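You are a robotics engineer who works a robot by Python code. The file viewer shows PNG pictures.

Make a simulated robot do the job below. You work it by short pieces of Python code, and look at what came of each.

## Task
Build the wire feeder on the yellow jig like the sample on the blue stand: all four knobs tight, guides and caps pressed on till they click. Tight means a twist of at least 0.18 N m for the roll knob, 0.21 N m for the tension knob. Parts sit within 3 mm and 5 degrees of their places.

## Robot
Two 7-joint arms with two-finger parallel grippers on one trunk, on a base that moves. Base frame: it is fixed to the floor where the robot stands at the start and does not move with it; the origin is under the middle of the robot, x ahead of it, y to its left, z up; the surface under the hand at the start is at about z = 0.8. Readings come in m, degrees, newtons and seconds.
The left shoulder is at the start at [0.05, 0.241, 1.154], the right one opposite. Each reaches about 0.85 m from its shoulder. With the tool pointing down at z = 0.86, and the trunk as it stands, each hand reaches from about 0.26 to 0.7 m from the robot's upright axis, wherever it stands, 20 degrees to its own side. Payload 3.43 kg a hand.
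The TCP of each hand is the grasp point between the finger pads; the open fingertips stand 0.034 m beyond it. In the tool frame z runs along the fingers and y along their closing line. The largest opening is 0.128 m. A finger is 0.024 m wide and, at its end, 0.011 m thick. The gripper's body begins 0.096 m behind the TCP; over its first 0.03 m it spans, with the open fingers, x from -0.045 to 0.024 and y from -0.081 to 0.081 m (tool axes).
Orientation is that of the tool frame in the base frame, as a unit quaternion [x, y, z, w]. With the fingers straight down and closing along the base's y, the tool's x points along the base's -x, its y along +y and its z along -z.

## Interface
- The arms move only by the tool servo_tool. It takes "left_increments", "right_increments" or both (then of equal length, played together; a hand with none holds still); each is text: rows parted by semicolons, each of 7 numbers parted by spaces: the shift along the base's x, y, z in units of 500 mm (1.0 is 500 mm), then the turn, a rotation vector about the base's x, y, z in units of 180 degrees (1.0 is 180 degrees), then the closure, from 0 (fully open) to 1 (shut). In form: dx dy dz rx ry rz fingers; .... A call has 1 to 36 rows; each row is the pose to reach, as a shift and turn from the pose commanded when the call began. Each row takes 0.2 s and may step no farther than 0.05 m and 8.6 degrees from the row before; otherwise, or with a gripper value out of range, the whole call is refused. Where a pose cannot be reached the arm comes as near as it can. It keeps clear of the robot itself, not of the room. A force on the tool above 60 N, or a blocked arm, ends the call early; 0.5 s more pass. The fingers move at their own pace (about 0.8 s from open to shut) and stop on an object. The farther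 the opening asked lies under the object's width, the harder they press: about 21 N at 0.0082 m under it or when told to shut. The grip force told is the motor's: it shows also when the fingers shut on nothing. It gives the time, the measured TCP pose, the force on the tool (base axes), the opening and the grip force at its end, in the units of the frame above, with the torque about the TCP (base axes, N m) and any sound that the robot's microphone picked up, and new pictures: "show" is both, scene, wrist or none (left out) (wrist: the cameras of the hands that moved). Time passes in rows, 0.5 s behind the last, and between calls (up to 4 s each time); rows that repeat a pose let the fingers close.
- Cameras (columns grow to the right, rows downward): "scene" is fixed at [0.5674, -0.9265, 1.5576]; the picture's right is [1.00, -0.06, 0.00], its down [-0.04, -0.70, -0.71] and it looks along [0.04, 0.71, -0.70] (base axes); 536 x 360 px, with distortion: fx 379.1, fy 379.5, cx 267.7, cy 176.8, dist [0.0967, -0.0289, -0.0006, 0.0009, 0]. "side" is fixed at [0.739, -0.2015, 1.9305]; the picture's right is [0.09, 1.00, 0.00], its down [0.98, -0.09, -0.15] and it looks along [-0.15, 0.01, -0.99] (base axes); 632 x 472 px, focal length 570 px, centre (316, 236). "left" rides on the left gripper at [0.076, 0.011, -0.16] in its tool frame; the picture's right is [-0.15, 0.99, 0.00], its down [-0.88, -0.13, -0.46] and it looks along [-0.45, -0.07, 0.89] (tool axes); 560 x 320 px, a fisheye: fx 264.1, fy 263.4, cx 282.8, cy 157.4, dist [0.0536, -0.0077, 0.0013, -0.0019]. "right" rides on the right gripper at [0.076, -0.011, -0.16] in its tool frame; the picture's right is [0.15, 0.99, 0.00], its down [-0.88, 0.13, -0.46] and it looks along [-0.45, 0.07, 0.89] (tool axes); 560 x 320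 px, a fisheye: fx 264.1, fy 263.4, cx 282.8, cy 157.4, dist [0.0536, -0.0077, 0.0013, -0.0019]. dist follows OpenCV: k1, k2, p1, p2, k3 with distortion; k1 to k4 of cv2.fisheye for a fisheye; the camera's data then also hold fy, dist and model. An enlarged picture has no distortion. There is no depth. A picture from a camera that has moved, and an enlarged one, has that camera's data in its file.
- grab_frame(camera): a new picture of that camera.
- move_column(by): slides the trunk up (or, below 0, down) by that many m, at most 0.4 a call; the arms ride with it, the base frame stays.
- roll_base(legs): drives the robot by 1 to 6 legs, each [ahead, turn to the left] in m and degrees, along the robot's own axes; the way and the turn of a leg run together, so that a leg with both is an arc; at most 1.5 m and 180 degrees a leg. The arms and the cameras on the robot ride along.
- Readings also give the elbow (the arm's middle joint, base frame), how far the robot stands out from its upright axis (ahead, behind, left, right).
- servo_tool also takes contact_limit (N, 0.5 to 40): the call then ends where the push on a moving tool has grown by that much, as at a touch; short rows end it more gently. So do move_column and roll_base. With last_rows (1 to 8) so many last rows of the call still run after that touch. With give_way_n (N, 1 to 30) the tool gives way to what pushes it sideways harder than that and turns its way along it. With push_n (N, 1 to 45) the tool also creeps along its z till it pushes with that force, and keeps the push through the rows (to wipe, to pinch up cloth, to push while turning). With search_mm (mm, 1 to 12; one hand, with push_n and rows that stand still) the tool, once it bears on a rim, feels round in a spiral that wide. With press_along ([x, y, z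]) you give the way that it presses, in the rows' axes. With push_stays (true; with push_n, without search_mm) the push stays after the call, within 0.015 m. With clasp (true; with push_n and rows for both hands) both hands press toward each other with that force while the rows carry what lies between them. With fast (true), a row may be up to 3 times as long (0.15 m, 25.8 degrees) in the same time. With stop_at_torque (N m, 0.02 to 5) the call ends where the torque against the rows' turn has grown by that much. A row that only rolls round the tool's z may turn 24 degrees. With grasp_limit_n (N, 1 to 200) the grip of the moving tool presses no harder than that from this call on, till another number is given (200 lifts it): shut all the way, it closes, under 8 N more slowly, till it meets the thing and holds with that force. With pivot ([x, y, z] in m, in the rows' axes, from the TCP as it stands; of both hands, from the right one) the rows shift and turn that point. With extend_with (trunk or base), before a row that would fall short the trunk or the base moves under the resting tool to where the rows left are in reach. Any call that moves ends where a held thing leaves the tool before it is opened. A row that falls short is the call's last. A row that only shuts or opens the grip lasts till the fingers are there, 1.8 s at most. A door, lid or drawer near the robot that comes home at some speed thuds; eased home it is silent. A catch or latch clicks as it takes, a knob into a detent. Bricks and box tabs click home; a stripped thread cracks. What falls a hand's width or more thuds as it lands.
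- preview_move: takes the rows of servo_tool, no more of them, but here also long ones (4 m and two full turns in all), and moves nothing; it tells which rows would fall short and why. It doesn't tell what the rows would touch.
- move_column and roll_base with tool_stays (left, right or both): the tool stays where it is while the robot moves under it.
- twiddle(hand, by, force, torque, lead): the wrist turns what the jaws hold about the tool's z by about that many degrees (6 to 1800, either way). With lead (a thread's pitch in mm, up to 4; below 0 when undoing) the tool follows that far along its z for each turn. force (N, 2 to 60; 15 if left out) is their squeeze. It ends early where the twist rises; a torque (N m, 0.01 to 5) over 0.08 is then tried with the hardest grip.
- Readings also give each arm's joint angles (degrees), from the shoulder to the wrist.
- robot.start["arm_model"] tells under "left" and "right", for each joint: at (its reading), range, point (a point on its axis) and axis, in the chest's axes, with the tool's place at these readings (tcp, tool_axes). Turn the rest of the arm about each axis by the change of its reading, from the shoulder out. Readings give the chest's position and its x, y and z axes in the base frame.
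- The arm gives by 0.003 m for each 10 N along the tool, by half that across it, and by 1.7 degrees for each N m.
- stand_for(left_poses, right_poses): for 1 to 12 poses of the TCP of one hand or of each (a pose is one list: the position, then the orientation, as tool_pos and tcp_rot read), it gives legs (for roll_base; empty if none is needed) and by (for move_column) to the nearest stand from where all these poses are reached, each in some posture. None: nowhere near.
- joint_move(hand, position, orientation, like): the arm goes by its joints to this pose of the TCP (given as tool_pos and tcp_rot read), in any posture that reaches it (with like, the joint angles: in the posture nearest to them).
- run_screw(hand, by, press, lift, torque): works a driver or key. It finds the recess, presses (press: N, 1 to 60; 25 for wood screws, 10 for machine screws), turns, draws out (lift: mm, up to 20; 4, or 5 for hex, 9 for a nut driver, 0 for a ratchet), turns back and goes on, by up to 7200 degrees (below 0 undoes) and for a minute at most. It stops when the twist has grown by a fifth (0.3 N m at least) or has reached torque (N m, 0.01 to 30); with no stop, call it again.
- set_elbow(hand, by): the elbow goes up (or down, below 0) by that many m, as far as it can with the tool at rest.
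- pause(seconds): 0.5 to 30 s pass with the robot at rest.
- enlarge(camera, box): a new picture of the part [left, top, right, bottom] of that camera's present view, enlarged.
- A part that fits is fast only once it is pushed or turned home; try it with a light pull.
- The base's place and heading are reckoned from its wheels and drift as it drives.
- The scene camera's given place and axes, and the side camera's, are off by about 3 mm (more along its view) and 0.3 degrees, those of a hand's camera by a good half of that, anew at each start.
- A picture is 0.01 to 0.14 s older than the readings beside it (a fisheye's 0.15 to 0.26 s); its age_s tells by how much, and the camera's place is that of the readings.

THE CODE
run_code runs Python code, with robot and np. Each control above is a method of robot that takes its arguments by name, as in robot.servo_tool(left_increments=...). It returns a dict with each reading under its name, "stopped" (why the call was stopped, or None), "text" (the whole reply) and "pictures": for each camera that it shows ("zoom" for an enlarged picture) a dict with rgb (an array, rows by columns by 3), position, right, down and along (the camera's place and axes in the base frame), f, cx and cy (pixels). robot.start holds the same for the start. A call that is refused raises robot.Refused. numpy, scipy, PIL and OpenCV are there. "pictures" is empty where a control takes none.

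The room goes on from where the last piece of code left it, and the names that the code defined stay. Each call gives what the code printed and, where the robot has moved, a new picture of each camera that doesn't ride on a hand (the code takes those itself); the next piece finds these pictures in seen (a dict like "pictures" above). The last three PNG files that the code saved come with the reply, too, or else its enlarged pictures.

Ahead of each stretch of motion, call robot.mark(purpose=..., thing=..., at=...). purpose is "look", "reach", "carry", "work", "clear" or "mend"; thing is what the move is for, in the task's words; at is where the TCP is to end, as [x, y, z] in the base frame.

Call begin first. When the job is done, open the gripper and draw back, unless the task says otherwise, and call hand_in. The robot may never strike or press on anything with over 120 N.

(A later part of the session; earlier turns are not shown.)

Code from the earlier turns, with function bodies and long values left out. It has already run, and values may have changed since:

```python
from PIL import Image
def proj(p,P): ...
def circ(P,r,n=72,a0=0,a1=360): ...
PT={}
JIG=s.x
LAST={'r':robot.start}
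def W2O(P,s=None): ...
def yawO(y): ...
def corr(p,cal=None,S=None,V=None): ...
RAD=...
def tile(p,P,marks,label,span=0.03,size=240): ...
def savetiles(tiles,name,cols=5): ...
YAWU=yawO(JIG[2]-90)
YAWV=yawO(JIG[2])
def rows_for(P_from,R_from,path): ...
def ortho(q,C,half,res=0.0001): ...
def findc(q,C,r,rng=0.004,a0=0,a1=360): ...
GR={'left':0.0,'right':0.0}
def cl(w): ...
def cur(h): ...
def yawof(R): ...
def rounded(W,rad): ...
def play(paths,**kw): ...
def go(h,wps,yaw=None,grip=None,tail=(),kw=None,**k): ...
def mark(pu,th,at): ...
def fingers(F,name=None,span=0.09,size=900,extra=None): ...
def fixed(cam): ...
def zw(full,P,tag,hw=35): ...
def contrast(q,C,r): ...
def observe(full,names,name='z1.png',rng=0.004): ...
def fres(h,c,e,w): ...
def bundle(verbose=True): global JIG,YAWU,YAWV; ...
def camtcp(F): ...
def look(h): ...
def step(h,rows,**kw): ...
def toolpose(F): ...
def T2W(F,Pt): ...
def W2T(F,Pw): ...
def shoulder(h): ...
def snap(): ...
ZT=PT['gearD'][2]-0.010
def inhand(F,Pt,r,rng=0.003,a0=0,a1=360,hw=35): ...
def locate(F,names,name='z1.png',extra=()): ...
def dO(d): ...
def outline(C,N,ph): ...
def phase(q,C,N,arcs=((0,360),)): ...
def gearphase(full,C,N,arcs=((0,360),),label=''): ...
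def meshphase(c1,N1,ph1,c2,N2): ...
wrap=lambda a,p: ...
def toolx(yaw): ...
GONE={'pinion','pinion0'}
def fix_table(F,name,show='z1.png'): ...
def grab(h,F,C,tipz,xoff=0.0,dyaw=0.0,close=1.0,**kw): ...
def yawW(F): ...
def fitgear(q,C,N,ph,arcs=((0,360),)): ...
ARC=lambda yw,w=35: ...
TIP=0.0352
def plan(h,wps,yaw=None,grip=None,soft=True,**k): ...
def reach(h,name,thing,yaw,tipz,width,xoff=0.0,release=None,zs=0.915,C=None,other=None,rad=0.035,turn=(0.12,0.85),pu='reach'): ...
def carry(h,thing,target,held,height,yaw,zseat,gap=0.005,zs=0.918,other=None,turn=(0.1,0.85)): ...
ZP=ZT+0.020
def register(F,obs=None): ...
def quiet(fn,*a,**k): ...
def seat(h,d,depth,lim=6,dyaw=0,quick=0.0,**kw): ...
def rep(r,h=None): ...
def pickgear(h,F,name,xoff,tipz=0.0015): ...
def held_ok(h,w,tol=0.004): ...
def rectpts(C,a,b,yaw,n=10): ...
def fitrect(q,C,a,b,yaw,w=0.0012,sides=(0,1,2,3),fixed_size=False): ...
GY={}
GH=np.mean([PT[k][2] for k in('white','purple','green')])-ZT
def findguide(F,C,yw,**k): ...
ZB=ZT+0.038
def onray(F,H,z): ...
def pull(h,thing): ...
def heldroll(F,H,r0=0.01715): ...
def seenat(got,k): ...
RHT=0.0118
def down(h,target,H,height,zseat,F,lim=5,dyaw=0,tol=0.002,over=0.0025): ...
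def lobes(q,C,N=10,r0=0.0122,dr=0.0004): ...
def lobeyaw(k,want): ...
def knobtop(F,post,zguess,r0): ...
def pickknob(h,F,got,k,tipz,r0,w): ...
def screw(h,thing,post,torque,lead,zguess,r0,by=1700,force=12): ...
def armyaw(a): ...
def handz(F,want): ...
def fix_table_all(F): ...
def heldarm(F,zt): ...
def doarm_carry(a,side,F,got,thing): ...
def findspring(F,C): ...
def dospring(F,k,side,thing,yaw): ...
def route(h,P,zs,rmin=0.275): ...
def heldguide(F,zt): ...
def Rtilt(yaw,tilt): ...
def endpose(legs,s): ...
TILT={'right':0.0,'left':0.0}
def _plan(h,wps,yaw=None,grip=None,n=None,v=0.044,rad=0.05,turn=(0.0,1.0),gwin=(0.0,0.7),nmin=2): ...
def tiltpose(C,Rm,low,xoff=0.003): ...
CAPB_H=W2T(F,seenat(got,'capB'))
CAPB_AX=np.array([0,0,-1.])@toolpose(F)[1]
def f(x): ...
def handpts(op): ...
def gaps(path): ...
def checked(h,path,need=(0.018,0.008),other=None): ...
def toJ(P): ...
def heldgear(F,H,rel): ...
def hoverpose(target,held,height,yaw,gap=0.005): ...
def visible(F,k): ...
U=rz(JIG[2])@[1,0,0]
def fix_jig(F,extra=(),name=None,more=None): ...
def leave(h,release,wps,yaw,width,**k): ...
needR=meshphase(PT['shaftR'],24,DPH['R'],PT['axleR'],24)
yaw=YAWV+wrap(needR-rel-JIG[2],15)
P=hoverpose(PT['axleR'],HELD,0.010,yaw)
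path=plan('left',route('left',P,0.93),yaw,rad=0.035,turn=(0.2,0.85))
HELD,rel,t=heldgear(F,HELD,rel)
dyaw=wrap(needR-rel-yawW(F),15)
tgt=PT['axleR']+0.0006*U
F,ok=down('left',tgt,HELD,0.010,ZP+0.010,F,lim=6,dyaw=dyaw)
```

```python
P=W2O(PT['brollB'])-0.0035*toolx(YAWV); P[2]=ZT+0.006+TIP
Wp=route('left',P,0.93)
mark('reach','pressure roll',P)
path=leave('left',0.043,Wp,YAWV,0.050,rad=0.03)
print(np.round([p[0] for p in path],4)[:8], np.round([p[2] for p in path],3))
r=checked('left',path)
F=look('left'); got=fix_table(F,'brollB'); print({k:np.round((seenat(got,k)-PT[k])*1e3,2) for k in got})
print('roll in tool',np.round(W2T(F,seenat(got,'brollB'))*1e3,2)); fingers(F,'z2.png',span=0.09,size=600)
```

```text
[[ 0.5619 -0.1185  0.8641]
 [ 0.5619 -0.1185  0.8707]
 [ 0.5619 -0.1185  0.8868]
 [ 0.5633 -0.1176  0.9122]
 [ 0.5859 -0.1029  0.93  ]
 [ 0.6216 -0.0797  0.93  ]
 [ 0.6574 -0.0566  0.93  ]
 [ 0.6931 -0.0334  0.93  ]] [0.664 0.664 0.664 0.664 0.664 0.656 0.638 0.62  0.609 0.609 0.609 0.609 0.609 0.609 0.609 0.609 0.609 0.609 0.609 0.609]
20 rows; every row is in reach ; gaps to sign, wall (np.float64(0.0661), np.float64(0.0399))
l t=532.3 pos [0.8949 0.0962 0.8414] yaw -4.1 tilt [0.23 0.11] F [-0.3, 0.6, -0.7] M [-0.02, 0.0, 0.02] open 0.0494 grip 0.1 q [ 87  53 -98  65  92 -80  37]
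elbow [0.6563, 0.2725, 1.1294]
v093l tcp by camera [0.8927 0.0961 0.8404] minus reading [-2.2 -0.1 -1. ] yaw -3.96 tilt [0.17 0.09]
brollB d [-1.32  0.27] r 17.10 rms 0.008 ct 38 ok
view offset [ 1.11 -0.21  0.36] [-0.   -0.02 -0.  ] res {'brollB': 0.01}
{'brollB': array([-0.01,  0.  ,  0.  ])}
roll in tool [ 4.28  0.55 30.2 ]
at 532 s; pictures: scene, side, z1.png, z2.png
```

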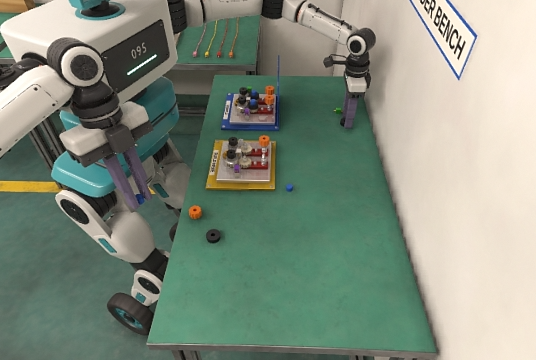

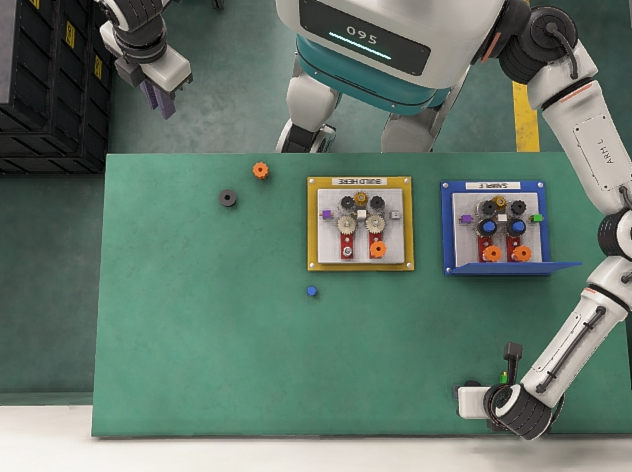

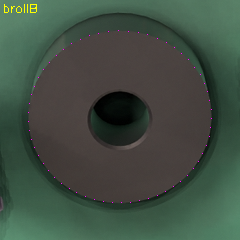

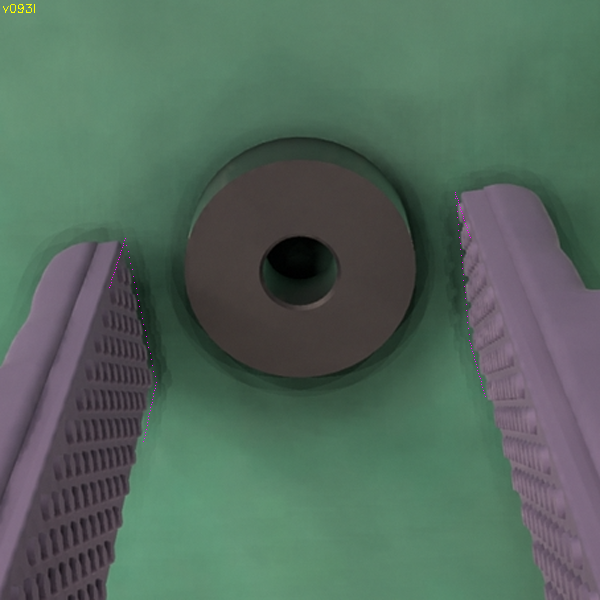

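```python
S=fixed('side')
tl=[]
for k,r0 in (('axleL',0.00255),('axleR',0.00255),('studR',RAD['studR']),('pivotR',RAD['pivotR']),('kL',RAD['kL']),('kR',RAD['kR']),('pinG',RAD.get('pinG',0.002))):
    p=zw(S,PT[k],'c',hw=14); q=corr(p); C,r2,rms=findc(q,PT[k],r0,0.002)
    d=C-PT[k]; print(k,'du %.2f dv %.2f r %.2f rms %.3f'%(d@U*1e3,d@np.cross([0,0,1],U)*1e3,r2*1e3,rms))
    tl.append(tile(p,C,proj(q,circ(C,r2,24)),k,span=0.016))
savetiles(tl,'z1.png',7)
C=(PT['axleL']+PT['axleR'])/2; C[2]=ZP+0.02
p=zw(S,C,'jig',hw=36); Image.fromarray(tile(p,C,[],'jig',span=0.12,size=900)).save('z2.png')
```

```text
axleL du 0.08 dv -0.02 r 2.57 rms 0.014
axleR du 0.38 dv -0.53 r 2.58 rms 0.011
studR du 0.10 dv 0.08 r 2.95 rms 0.016
pivotR du 0.08 dv 0.09 r 3.00 rms 0.009
kL du 0.10 dv 0.18 r 3.34 rms 0.035
kR du 0.25 dv 0.24 r 3.25 rms 0.047
pinG du -0.13 dv 0.20 r 1.69 rms 0.017
at 532 s; pictures: z1.png, z2.png
```

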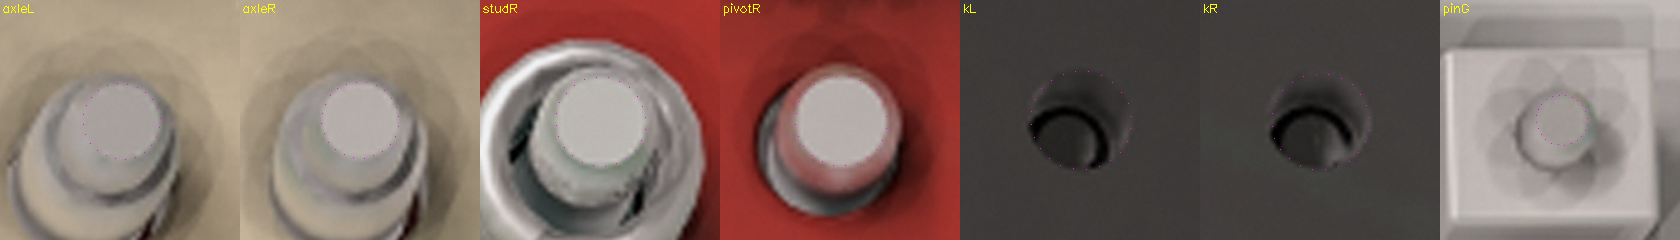

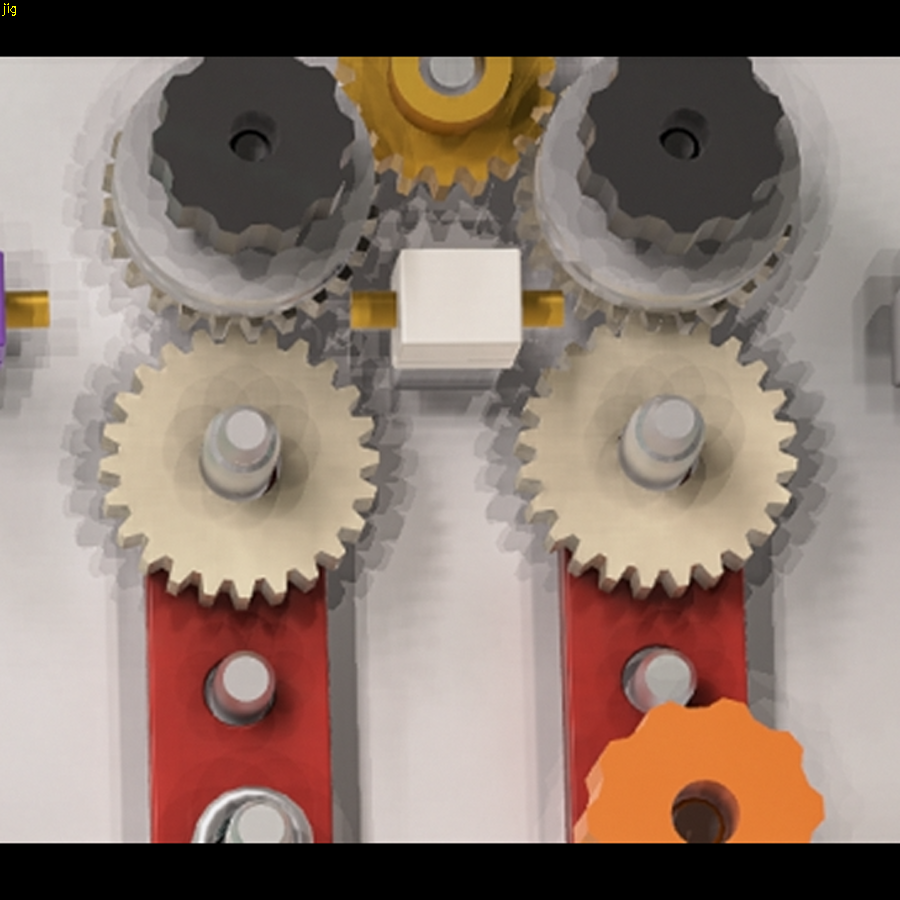

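```python
V_=np.cross([0,0,1],U)
PT['axleR']=PT['axleR']+0.00028*U-0.00062*V_
PT['axleL']=PT['axleL']-0.0001*V_
HELD=grab('left',F,seenat(got,'brollB'),0.0022,xoff=0.0042); GONE.add('brollB'); held_ok('left',0.033)
F=look('left'); HELD,t=heldroll(F,HELD); Image.fromarray(t).save('z1.png'); print(HELD,RHT)
```

```text
last step [ 0.07  0.6  -4.54]
l t=533.4 pos [0.8928 0.0985 0.8365] yaw -4.1 tilt [0.23 0.11] F [-0.2, 0.6, 0.4] M [0.05, 0.04, 0.03] open 0.034 grip 21.5 q [ 86  53 -98  65  92 -80  36]
v094l tcp by camera [0.8943 0.0973 0.8346] minus reading [ 1.5 -1.2 -1.9] yaw -3.99 tilt [0.21 0.11]
roll in hand [ 3.87 -0.1  25.68] by size [ 3.98 -0.09 25.4 ] rms 0.015
[ 0.004  -0.0001  0.0254] 0.0118
at 533 s; pictures: scene, side, z1.png
```

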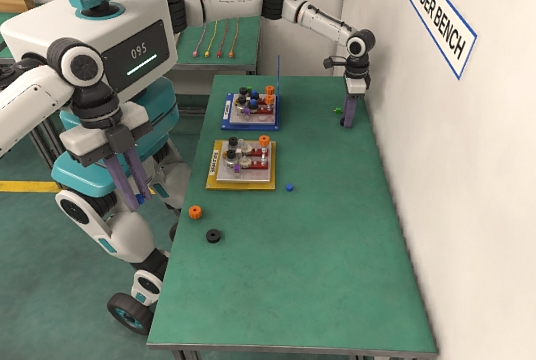

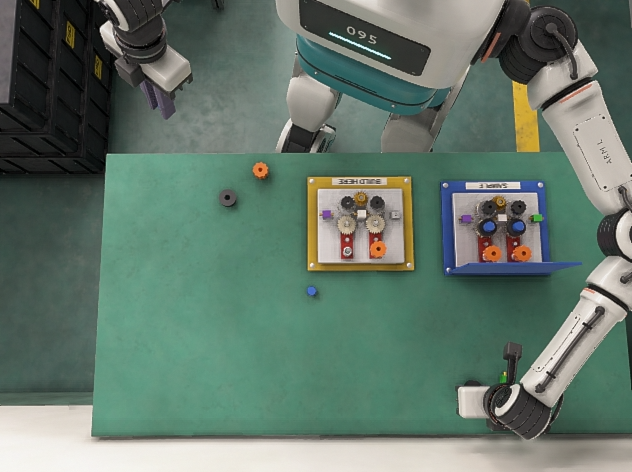

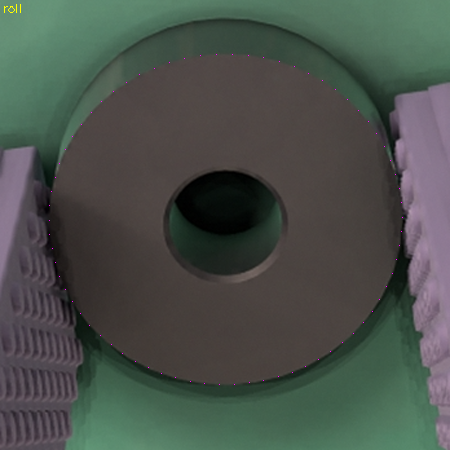

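```python
MORE=('axleR',)
P=hoverpose(PT['axleL'],HELD,RHT,YAWV)
path=plan('left',route('left',P,0.932),YAWV,rad=0.03)
mark('carry','pressure roll',[P[0],P[1],ZP+0.020+HELD[2]+RHT])
r=checked('left',path)
F=look('left'); fix_jig(F); HELD,t=heldroll(F,HELD); Image.fromarray(t).save('z1.png')
print('to target',np.round((PT['axleL']-T2W(F,HELD+[0,0,RHT]))*1e3,2))
fingers(F,'z2.png',span=0.09,size=700)
```

```text
18 rows; every row is in reach ; gaps to sign, wall (np.float64(0.0566), np.float64(0.0408))
l t=537.2 pos [ 0.5658 -0.065   0.9016] yaw -4.1 tilt [ 0.23 -0.01] F [-0.5, 1.1, -1.0] M [0.01, 0.01, -0.03] open 0.034 grip 20.7 q [ 98  42 -99 128  92 -84 110]
elbow [0.6693, 0.2145, 1.1663]
v095l tcp by camera [ 0.5656 -0.0646  0.9001] minus reading [-0.2  0.4 -1.5] yaw -3.90 tilt [ 0.2  -0.02]
view offset [-0.94 -0.09  0.87] [-0.01 -0.01 -0.14] res {'rivNR': 0.03, 'kR': 0.07, 'kL': 0.07, 'oL': 0.01, 'axleR': 0.14}
roll in hand [ 3.99 -0.03 25.4 ] by size [ 3.92 -0.04 25.59] rms 0.020
to target [-0.71  1.88 -4.55]
at 537 s; pictures: scene, side, z1.png, z2.png
```

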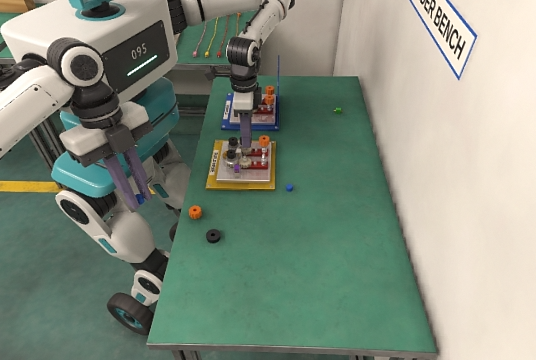

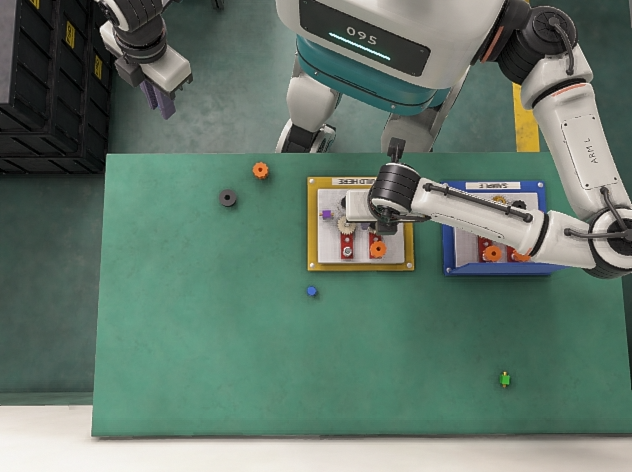

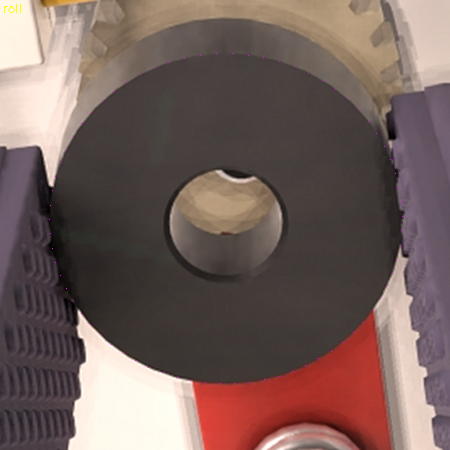

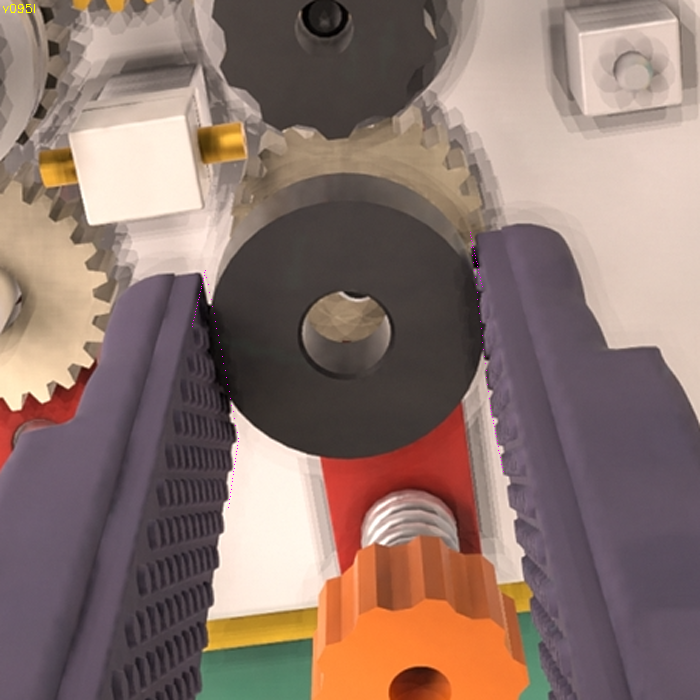

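```python
F,ok=down('left',PT['axleL']+0.0003*U,HELD,RHT,ZP+0.020,F,lim=6)
print(ok); fingers(F,'z2.png',span=0.08,size=700)
```

```text
l t=539.4 pos [ 0.5644 -0.0625  0.8768] yaw -4.1 tilt [0.23 0.11] F [0.4, 0.1, 0.6] M [0.01, 0.01, 0.01] open 0.034 grip 20.9 q [  95   42 -101  128   88  -82  111]
  | stopped in row 7 (left hand): the force on the tool changed by as much as was asked; the commanded pose now lies on the row's line, as far along as the tool got
sank 24.8 of 27.2 mm
v096l tcp by camera [ 0.5645 -0.0622  0.8759] minus reading [ 0.1  0.3 -0.9] yaw -3.96 tilt [0.16 0.04]
view offset [-0.49 -0.37  0.19] [ 0.04 -0.03 -0.05] res {'pivotL': 0.17, 'rivNR': 0.04, 'kR': 0.06, 'kL': 0.04, 'oL': 0.07, 'axleR': 0.2}
underside from its seat [-0.15  0.62 -0.12]
True
at 539 s; pictures: scene, side, z2.png
```

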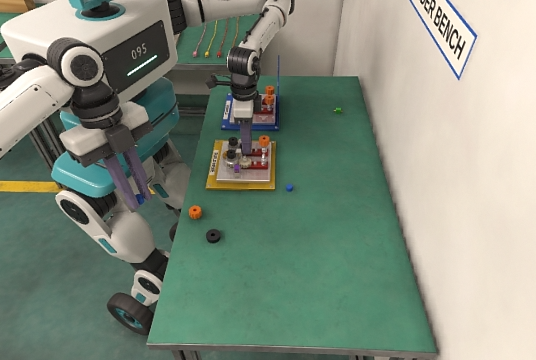

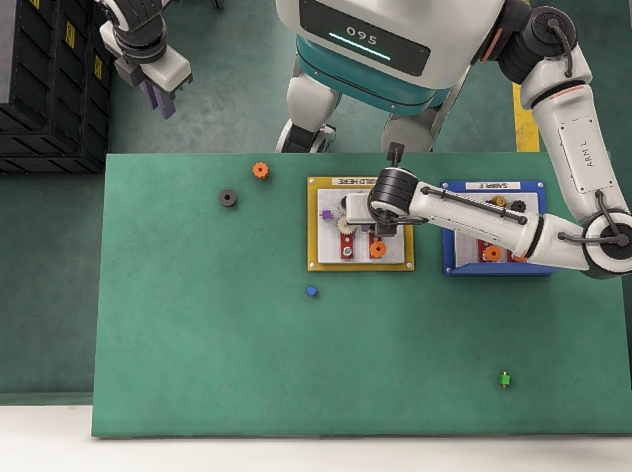

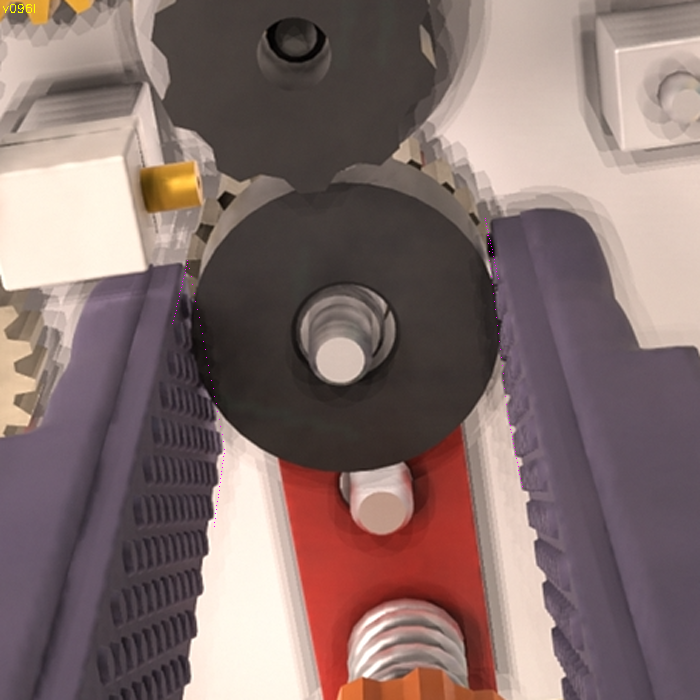

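```python
print(GY,CAPB_H,CAPB_AX)
tl=[]
for C in (PT['green'],):
    p=zw(S,C,'g',hw=20); tl.append(tile(p,C,[],'green',span=0.045,size=400))
ks=[k for k in PT if k.startswith('s_')]; print(ks)
savetiles(tl,'z1.png',4)
FR=look('right'); fingers(FR,'z2.png',span=0.05,size=600)
```

```text
{'white': np.float64(-6.900533808883259), 'purple': np.float64(-3.816412369251355), 'green': np.float64(-11.234558195777725)} [0.0022 0.0001 0.0244] [ 0.1718 -0.0049  0.9851]
['s_bknobR', 's_bknobL', 's_capR', 's_capL', 's_oknobR', 's_oknobL', 's_pinion', 's_purple', 's_white', 's_green']
v097r tcp by camera [ 0.3633 -0.419   1.05  ] minus reading [ 0.2 -1.2 -0.4] yaw -43.92 tilt [ 7.29 -6.74]
at 539 s; pictures: z1.png, z2.png
```

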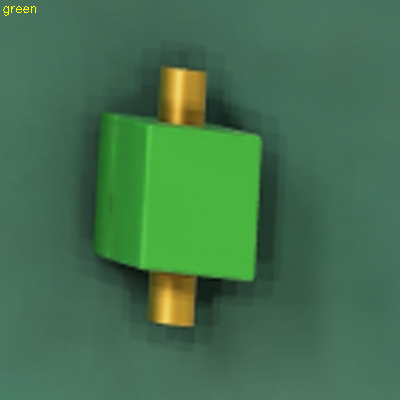

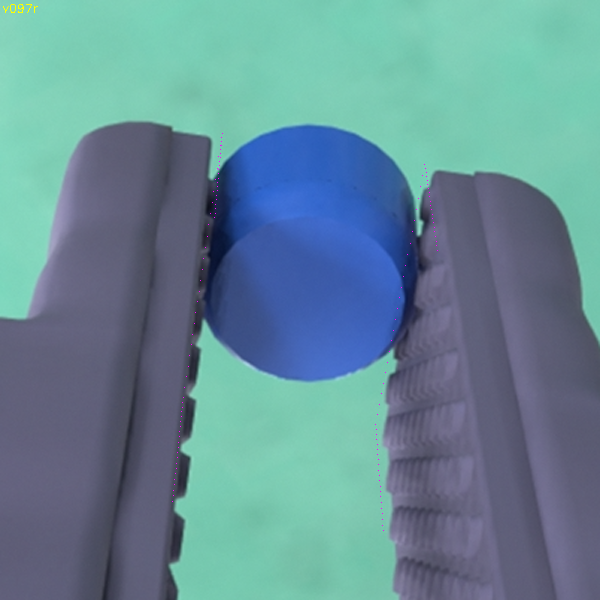

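```python
Hc,t=inhand(FR,CAPB_H,0.0078); 
yG=yawO(GY['green'])
PL=W2O(PT['green']); PL[2]=ZT+0.010+TIP
pl=leave('left',0.041,[[cur('left')[0][0],cur('left')[0][1],0.932],[0.72,0.01,0.932],[PL[0],PL[1],0.92],PL],yG,0.030,rad=0.03)
Rm=Rtilt(YAWV,10); CB=CAPB_H+0.0128*CAPB_AX
PR=W2O(PT['axleL'])+[0,0,0.005]-Rm@CB
pr=plan('right',[[PR[0],PR[1],0.94],PR],YAWV,rad=0.03,turn=(0.1,0.8))
n=len(pl); pr=[(cur('right')[0],cur('right')[1],GR['right'])]*max(0,n-len(pr))+pr
print(len(pl),len(pr),PR,PL)
from scipy.spatial import cKDTree
def between(pl,pr):
    n=max(len(pl),len(pr)); pl=list(pl)+[pl[-1]]*(n-len(pl)); pr=list(pr)+[pr[-1]]*(n-len(pr)); o=[]
    for a,b in zip(pl,pr):
        A=a[0]+handpts(0.05)@a[1].T; B=b[0]+handpts(0.05)@b[1].T; o.append(cKDTree(A).query(B)[0].min())
    return np.round(o,3)
print(between(pl,pr)); print(gaps(pl),gaps(pr))
print(robot.preview_move(left_increments=rows_for(*cur('left'),pl),right_increments=rows_for(*cur('right'),pr))['text'])
```

```text
held at [ 2.38  0.11 24.37] r 7.78 rms 0.014 ct 64
19 19 [ 0.5581 -0.0627  0.9012] [0.8761 0.1592 0.844 ]
[0.26  0.258 0.245 0.228 0.232 0.239 0.237 0.236 0.236 0.241 0.247 0.256 0.259 0.241 0.233 0.233 0.233 0.233 0.233]
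(np.float64(0.0418), np.float64(0.0591)) (np.float64(0.1153), np.float64(0.3798))
every row is in reach
at 539 s; pictures: scene, side, 995_zoom.png
```

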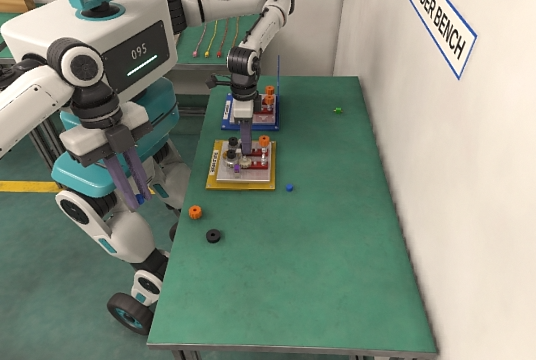

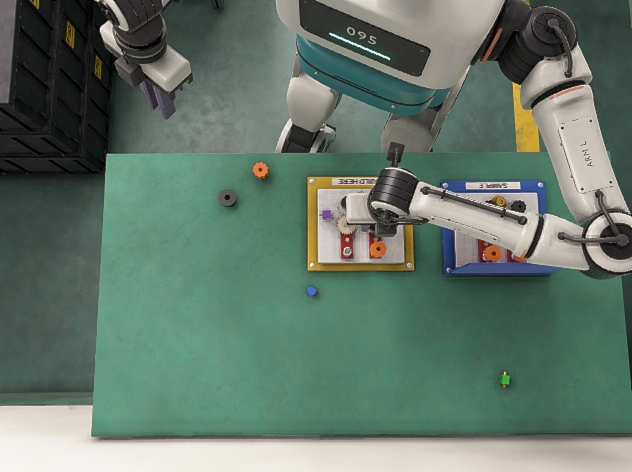

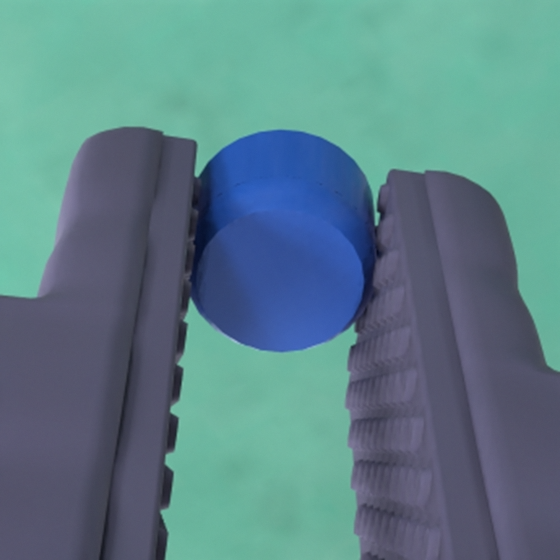

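```python
mark('carry','cap',[PR[0],PR[1],PR[2]-0.005-0.0082])
r=play({'left':pl,'right':pr}); print(r['left_elbow'],r['right_elbow'])
MORE=('axleR',)
FR=look('right'); fix_jig(FR,name='z1.png'); Hc,t=inhand(FR,Hc,0.0078)
Rw=toolpose(FR)[1]; print('cap axis',Rw@CAPB_AX)
B=T2W(FR,Hc+0.0128*CAPB_AX); print('to target',np.round((PT['axleL']-B)*1e3,2))
fingers(FR,'z2.png',span=0.07,size=600)
FL=look('left'); Cg,yg,t=findguide(FL,PT['green'],GY['green']); fingers(FL,'z3.png',span=0.06,size=500)
```

```text
l t=543.8 pos [0.8765 0.1596 0.8434] yaw -10.3 tilt [-0.24 -0.09] F [0.3, -0.4, 0.8] M [0.01, -0.01, 0.01] open 0.0301 grip 0.0 q [  89   63 -100   72   93  -80   27]
r t=543.8 pos [ 0.5596 -0.0633  0.902 ] yaw -4.4 tilt [10.15 -0.62] F [-0.5, 0.6, 0.3] M [0.0, 0.05, 0.01] open 0.0169 grip 20.4 q [  90   -8  -91   98 -100   87  -98]
[0.6321, 0.3253, 1.1344] [0.4323, -0.3524, 1.1376]
v098r tcp by camera [ 0.5591 -0.0639  0.8998] minus reading [-0.5 -0.6 -2.2] yaw -4.49 tilt [10.14 -0.65]
view offset [-1.46  0.64  1.25] [ 0.02 -0.05 -0.11] res {'pivotR': 0.13, 'rivNL': 0.04, 'rivFR': 0.04, 'kR': 0.06, 'kL': 0.05, 'axleR': 0.2}
held at [ 2.31  0.11 24.38] r 7.82 rms 0.027 ct 61
cap axis [ 0.0063 -0.0026 -1.    ]
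to target [ 0.32  0.61 -4.99]
v099l tcp by camera [0.8764 0.1594 0.8432] minus reading [-0.1 -0.2 -0.2] yaw -10.27 tilt [-0.29 -0.14]
guide d [0.   0.16 0.  ] 15.74 x 13.31 yaw -11.3 rms 0.014 in tool [ 0.16 -0.07 27.72]
at 544 s; pictures: scene, side, z1.png, z2.png, z3.png
```

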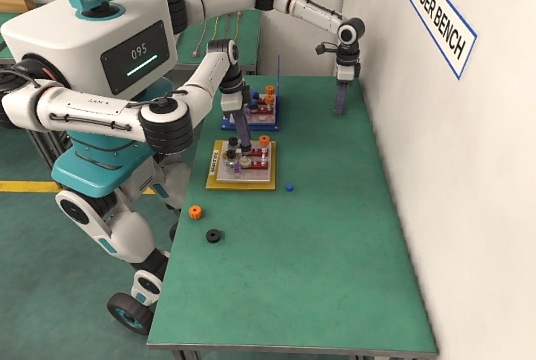

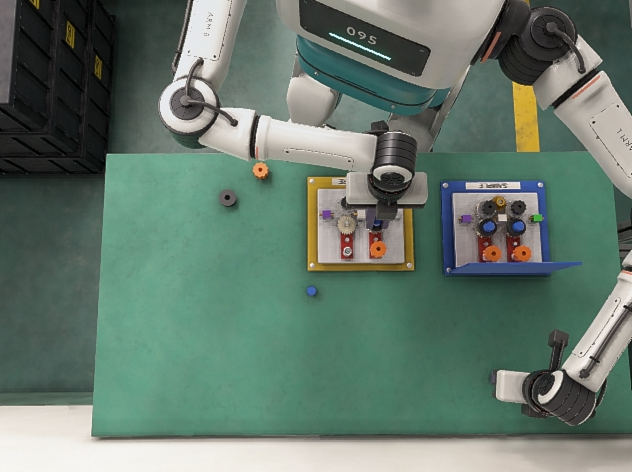

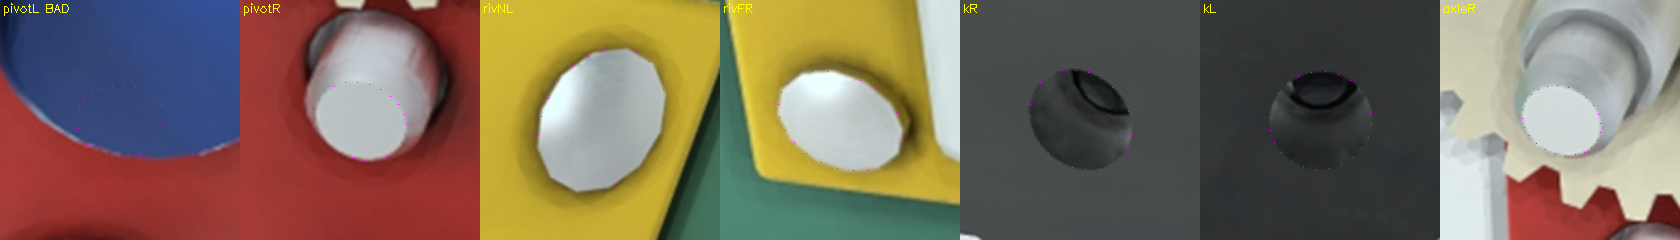

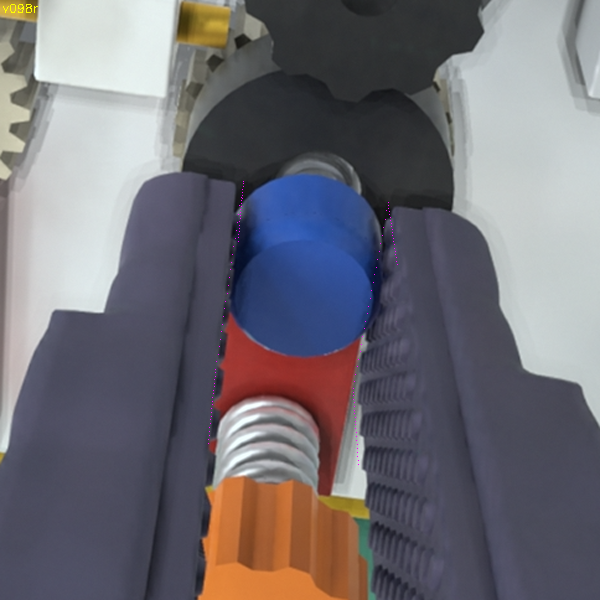

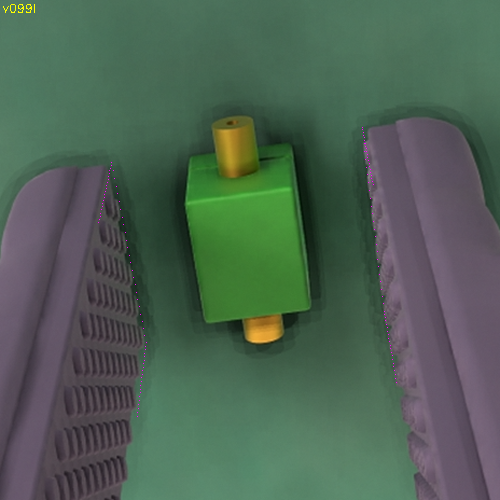

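```python
ZC=ZT+0.0518
mark('work','cap',cur('right')[0]-[0,0,B[2]-ZC])
r=seat('right',dO(PT['axleL']-B),B[2]-ZC+0.003,lim=6)
FR=look('right'); fix_jig(FR); Hc2,t=inhand(FR,Hc,0.0078)
print('cap top',np.round((T2W(FR,Hc2)-[PT['axleL'][0],PT['axleL'][1],ZT])*1e3,2))
fingers(FR,'z2.png',span=0.07,size=600)
```

```text
r t=545.6 pos [ 0.5593 -0.0627  0.8884] yaw -4.4 tilt [10.03 -0.61] F [-0.1, -0.1, -0.7] M [0.02, 0.04, 0.02] open 0.0169 grip 20.5 q [  89   -8  -92   97 -102   86  -98]
  | heard: snap
  | stopped in row 5 (right hand): the force on the tool changed by as much as was asked; the commanded pose now lies on the row's line, as far along as the tool got
sank 13.6 of 16.3 mm
v100r tcp by camera [ 0.5597 -0.0631  0.8881] minus reading [ 0.4 -0.4 -0.3] yaw -4.53 tilt [10.15 -0.58]
view offset [-1.56  0.4   0.19] [ 0.   -0.03 -0.07] res {'pivotR': 0.18, 'rivNL': 0.03, 'rivFR': 0.05, 'kR': 0.07, 'kL': 0.04, 'axleR': 0.19}
held at [ 2.15  0.07 24.41] r 7.89 rms 0.051 ct 65
cap top [ 0.24  0.02 65.07]
at 546 s; pictures: scene, side, z2.png
```

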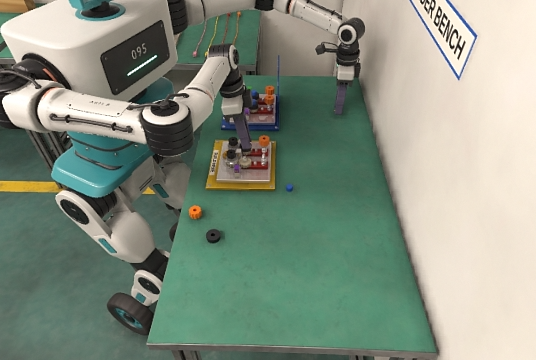

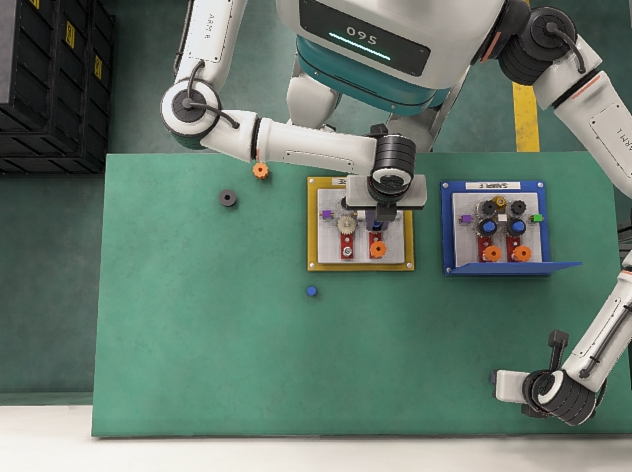

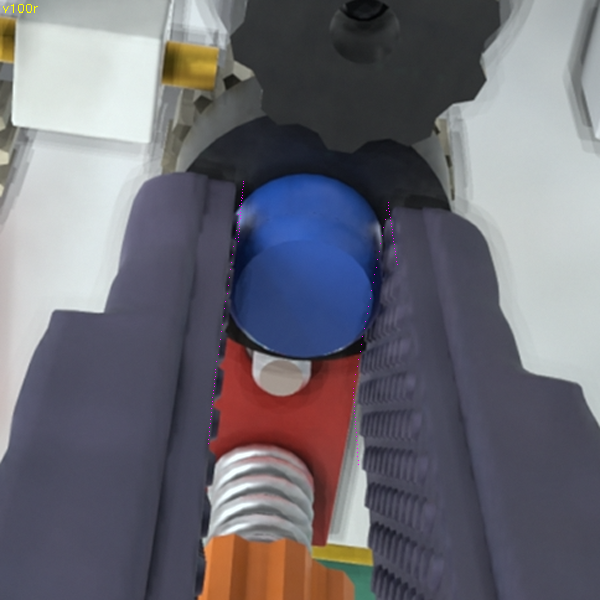

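```python
z0=cur('right')[0][2]
r=pull('right','cap'); print('rose %.2f'%((cur('right')[0][2]-z0)*1e3))
FR=look('right'); fix_jig(FR); Hc2,t=inhand(FR,Hc,0.0078); print('cap top',np.round((T2W(FR,Hc2)-[PT['axleL'][0],PT['axleL'][1],ZT])*1e3,2))
mark('reach','green guide',cur('left')[0]-[0,0,0.004])
FL=look('left'); Cg,yg,t=findguide(FL,PT['green'],GY['green'])
HG=grab('left',FL,Cg,0.006,dyaw=yg-yawW(FL)); GONE.add('green'); held_ok('left',0.0126)
FL=look('left'); print(HG); HG,t=heldguide(FL,HG[2]); Image.fromarray(t).save('z1.png'); print(HG)
```

```text
r t=546.7 pos [ 0.5593 -0.0627  0.8884] yaw -4.4 tilt [10.03 -0.61] F [0.8, -0.6, -0.2] M [0.0, 0.01, 0.04] open 0.0169 grip 20.8 q [  89   -8  -92   97 -102   86  -98]
  | stopped in row 3 (right hand): the force on the tool changed by as much as was asked; the commanded pose now lies on the row's line, as far along as the tool got
rose 0.00
v101r tcp by camera [ 0.5597 -0.0631  0.8881] minus reading [ 0.4 -0.4 -0.3] yaw -4.53 tilt [10.15 -0.58]
view offset [-1.47  0.42  0.15] [-0.   -0.01 -0.07] res {'pivotL': 0.15, 'pivotR': 0.11, 'rivNL': 0.08, 'rivFR': 0.09, 'kR': 0.05, 'kL': 0.03, 'axleR': 0.22}
held at [ 2.1   0.05 24.42] r 7.92 rms 0.054 ct 70
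cap top [ 0.31 -0.01 64.98]
v102l tcp by camera [0.8764 0.1594 0.8434] minus reading [-0.1 -0.1 -0.1] yaw -10.29 tilt [-0.3  -0.16]
guide d [ 0.36 -0.13  0.  ] 15.76 x 13.32 yaw -11.3 rms 0.011 in tool [-0.28 -0.22 27.91]
last step [ 0.08 -0.35 -3.34]
l t=547.5 pos [0.8773 0.1595 0.84  ] yaw -10.8 tilt [-0.36 -0.2 ] F [0.1, -0.6, 0.5] M [0.0, 0.01, 0.0] open 0.0117 grip 21.1 q [  88   63 -100   72   93  -80   26]
v103l tcp by camera [0.8761 0.1598 0.8392] minus reading [-1.2  0.3 -0.8] yaw -10.79 tilt [-0.44 -0.14]
[0.     0.     0.0246]
guide x by far edge -0.37, by near edge -0.97
[-0.0007  0.      0.0246]
at 548 s; pictures: scene, side, z1.png
```

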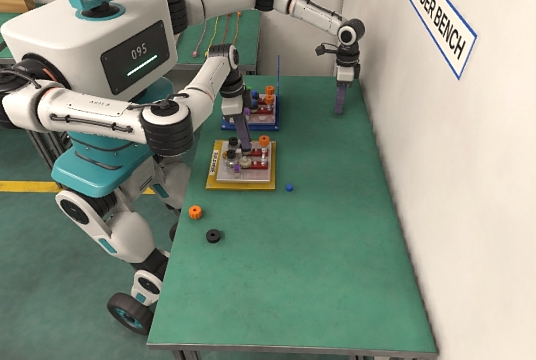

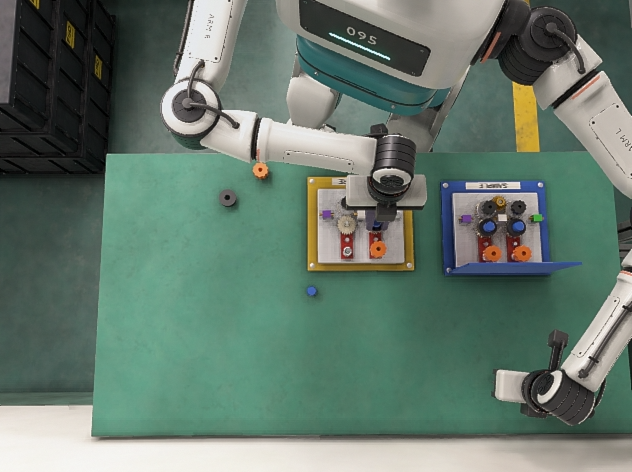

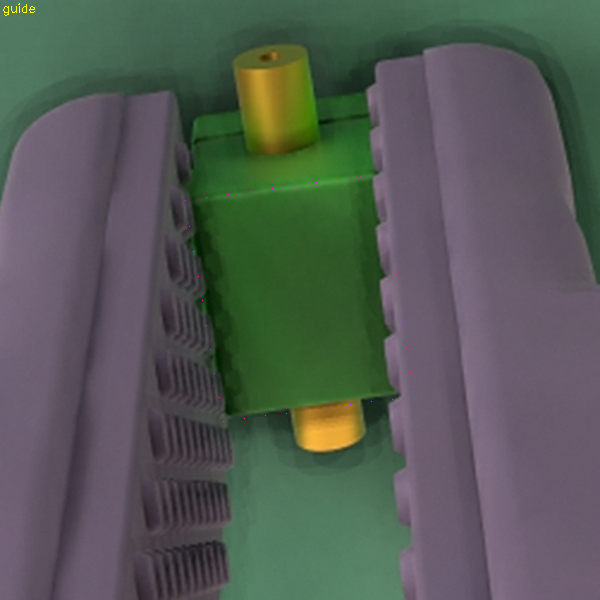

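```python
PT['cL']=np.array([PT['axleL'][0],PT['axleL'][1],ZT+0.0646])
p=zw(S,PT['brollA'],'c',hw=20); q=corr(p); C,r2,rms=findc(q,PT['brollA'],0.01715,0.004); print('brollA by side',np.round((C-PT['brollA'])*1e3,2),r2,rms)
TILT['right']=0
PR=W2O(PT['brollA'])-0.0042*toolx(YAWV); PR[2]=ZT+0.006+TIP
A=cur('right')[0]
pr=leave('right',0.027,[[A[0],A[1],0.932],[PR[0],PR[1],0.925],PR],YAWV,0.050,rad=0.03,turn=(0.15,0.7))
PL=hoverpose(PT['pinG'],HG,GH,YAWU)
A=cur('left')[0]
pl=plan('left',[[A[0],A[1],0.915],[0.72,0.005,0.935],[PL[0],PL[1],0.935],PL],YAWU,rad=0.035,turn=(0.15,0.85))
print(len(pl),len(pr),PR,PL)
print(between(pl,pr)); print(gaps(pl),gaps(pr))
n=max(len(pl),len(pr)); pl=pl+[pl[-1]]*(n-len(pl)); pr=pr+[pr[-1]]*(n-len(pr))
print(robot.preview_move(left_increments=rows_for(*cur('left'),pl),right_increments=rows_for(*cur('right'),pr))['text'])
print(np.round([p[0] for p in pl],3))
```

```text
brollA by side [0.16 0.04 0.  ] 0.01719699810633973 0.011784467322003833
21 17 [ 0.4831 -0.3513  0.84  ] [ 0.5458 -0.0201  0.8869]
[0.235 0.235 0.236 0.241 0.249 0.247 0.241 0.241 0.241 0.244 0.247 0.237 0.234 0.223 0.215 0.21  0.209 0.209 0.21  0.21  0.209]
(np.float64(0.064), np.float64(0.0569)) (np.float64(0.1105), np.float64(0.3787))
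every row is in reach
[[ 0.877  0.16   0.845]
 [ 0.877  0.16   0.858]
 [ 0.877  0.16   0.879]
 [ 0.872  0.154  0.906]
 [ 0.85   0.133  0.918]
 [ 0.826  0.109  0.922]
 [ 0.801  0.085  0.925]
 [ 0.777  0.061  0.928]
 [ 0.752  0.037  0.931]
 [ 0.726  0.015  0.934]
 [ 0.694  0.002  0.935]
 [ 0.66  -0.004  0.935]
 [ 0.626 -0.008  0.935]
 [ 0.592 -0.013  0.935]
 [ 0.563 -0.018  0.933]
 [ 0.547 -0.02   0.919]
 [ 0.546 -0.02   0.902]
 [ 0.546 -0.02   0.891]
 [ 0.546 -0.02   0.888]
 [ 0.546 -0.02   0.887]
 [ 0.546 -0.02   0.887]]
at 548 s; pictures: scene, side, 1041_zoom.png
```

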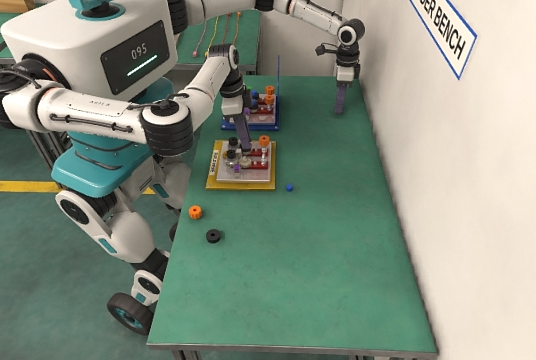

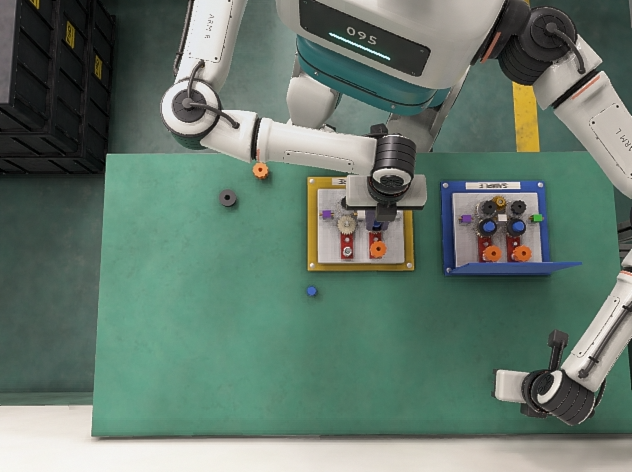

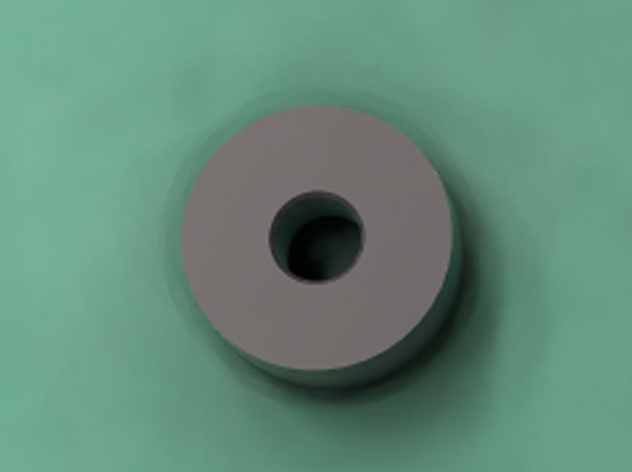

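```python
mark('carry','green guide',[PL[0],PL[1],ZB+GH+HG[2]])
r=play({'left':pl,'right':pr}); print(r['left_elbow'],r['right_elbow'])
FL=look('left'); fix_jig(FL,name='z1.png'); HG,t=heldguide(FL,HG[2])
B=T2W(FL,HG+[0,0,GH]); print('to target',np.round((PT['pinG']-B)*1e3,2),'yaw off',wrap(JIG[2]-90-yawW(FL),180))
fingers(FL,'z2.png',span=0.07,size=600)
FR=look('right'); got=fix_table(FR,'brollA',show=None); print('roll in tool',np.round(W2T(FR,seenat(got,'brollA'))*1e3,2)); fingers(FR,'z3.png',span=0.08,size=450)
```

```text
l t=551.9 pos [ 0.546  -0.022   0.8875] yaw -93.9 tilt [ 0.32 -0.01] F [0.3, 0.1, -0.3] M [-0.02, 0.0, -0.01] open 0.0117 grip 20.6 q [ 94  49 -98 138  89 -85  23]
r t=551.9 pos [ 0.4822 -0.3504  0.8402] yaw -4.1 tilt [-0.11  0.  ] F [-0.5, -0.2, 0.0] M [0.01, -0.01, -0.02] open 0.0501 grip 0.1 q [  82   42  -92  114  -99   86 -132]
[0.6632, 0.2565, 1.1528] [0.2546, -0.5427, 1.0987]
v104l tcp by camera [ 0.5457 -0.0214  0.8864] minus reading [-0.3  0.6 -1.1] yaw -93.84 tilt [0.35 0.07]
view offset [-0.51  0.44  1.86] [ 0.    0.01 -0.05] res {'rivNL': 0.01, 'rivFL': 0.01}
guide x by far edge -0.36, by near edge -0.37
to target [ 0.38  0.48 -6.4 ] yaw off -0.29465530088236846
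v105r tcp by camera [ 0.4825 -0.3509  0.8401] minus reading [ 0.3 -0.5 -0.1] yaw -4.14 tilt [ 0.01 -0.13]
brollA d [1.32 0.51] r 17.18 rms 0.010 ct 32 ok
oknobA d [1.11 0.42] r 4.36 rms 0.005 ct 69 ok
rivNR d [1.04 0.64] r 4.94 rms 0.015 ct 113 ok
view offset [-1.13 -0.32 -0.09] [-0.02  0.04 -0.09] res {'brollA': 0.04, 'oknobA': 0.05, 'rivNR': 0.02}
roll in tool [ 2.42  0.34 29.47]
at 552 s; pictures: scene, side, z1.png, z2.png, z3.png
```

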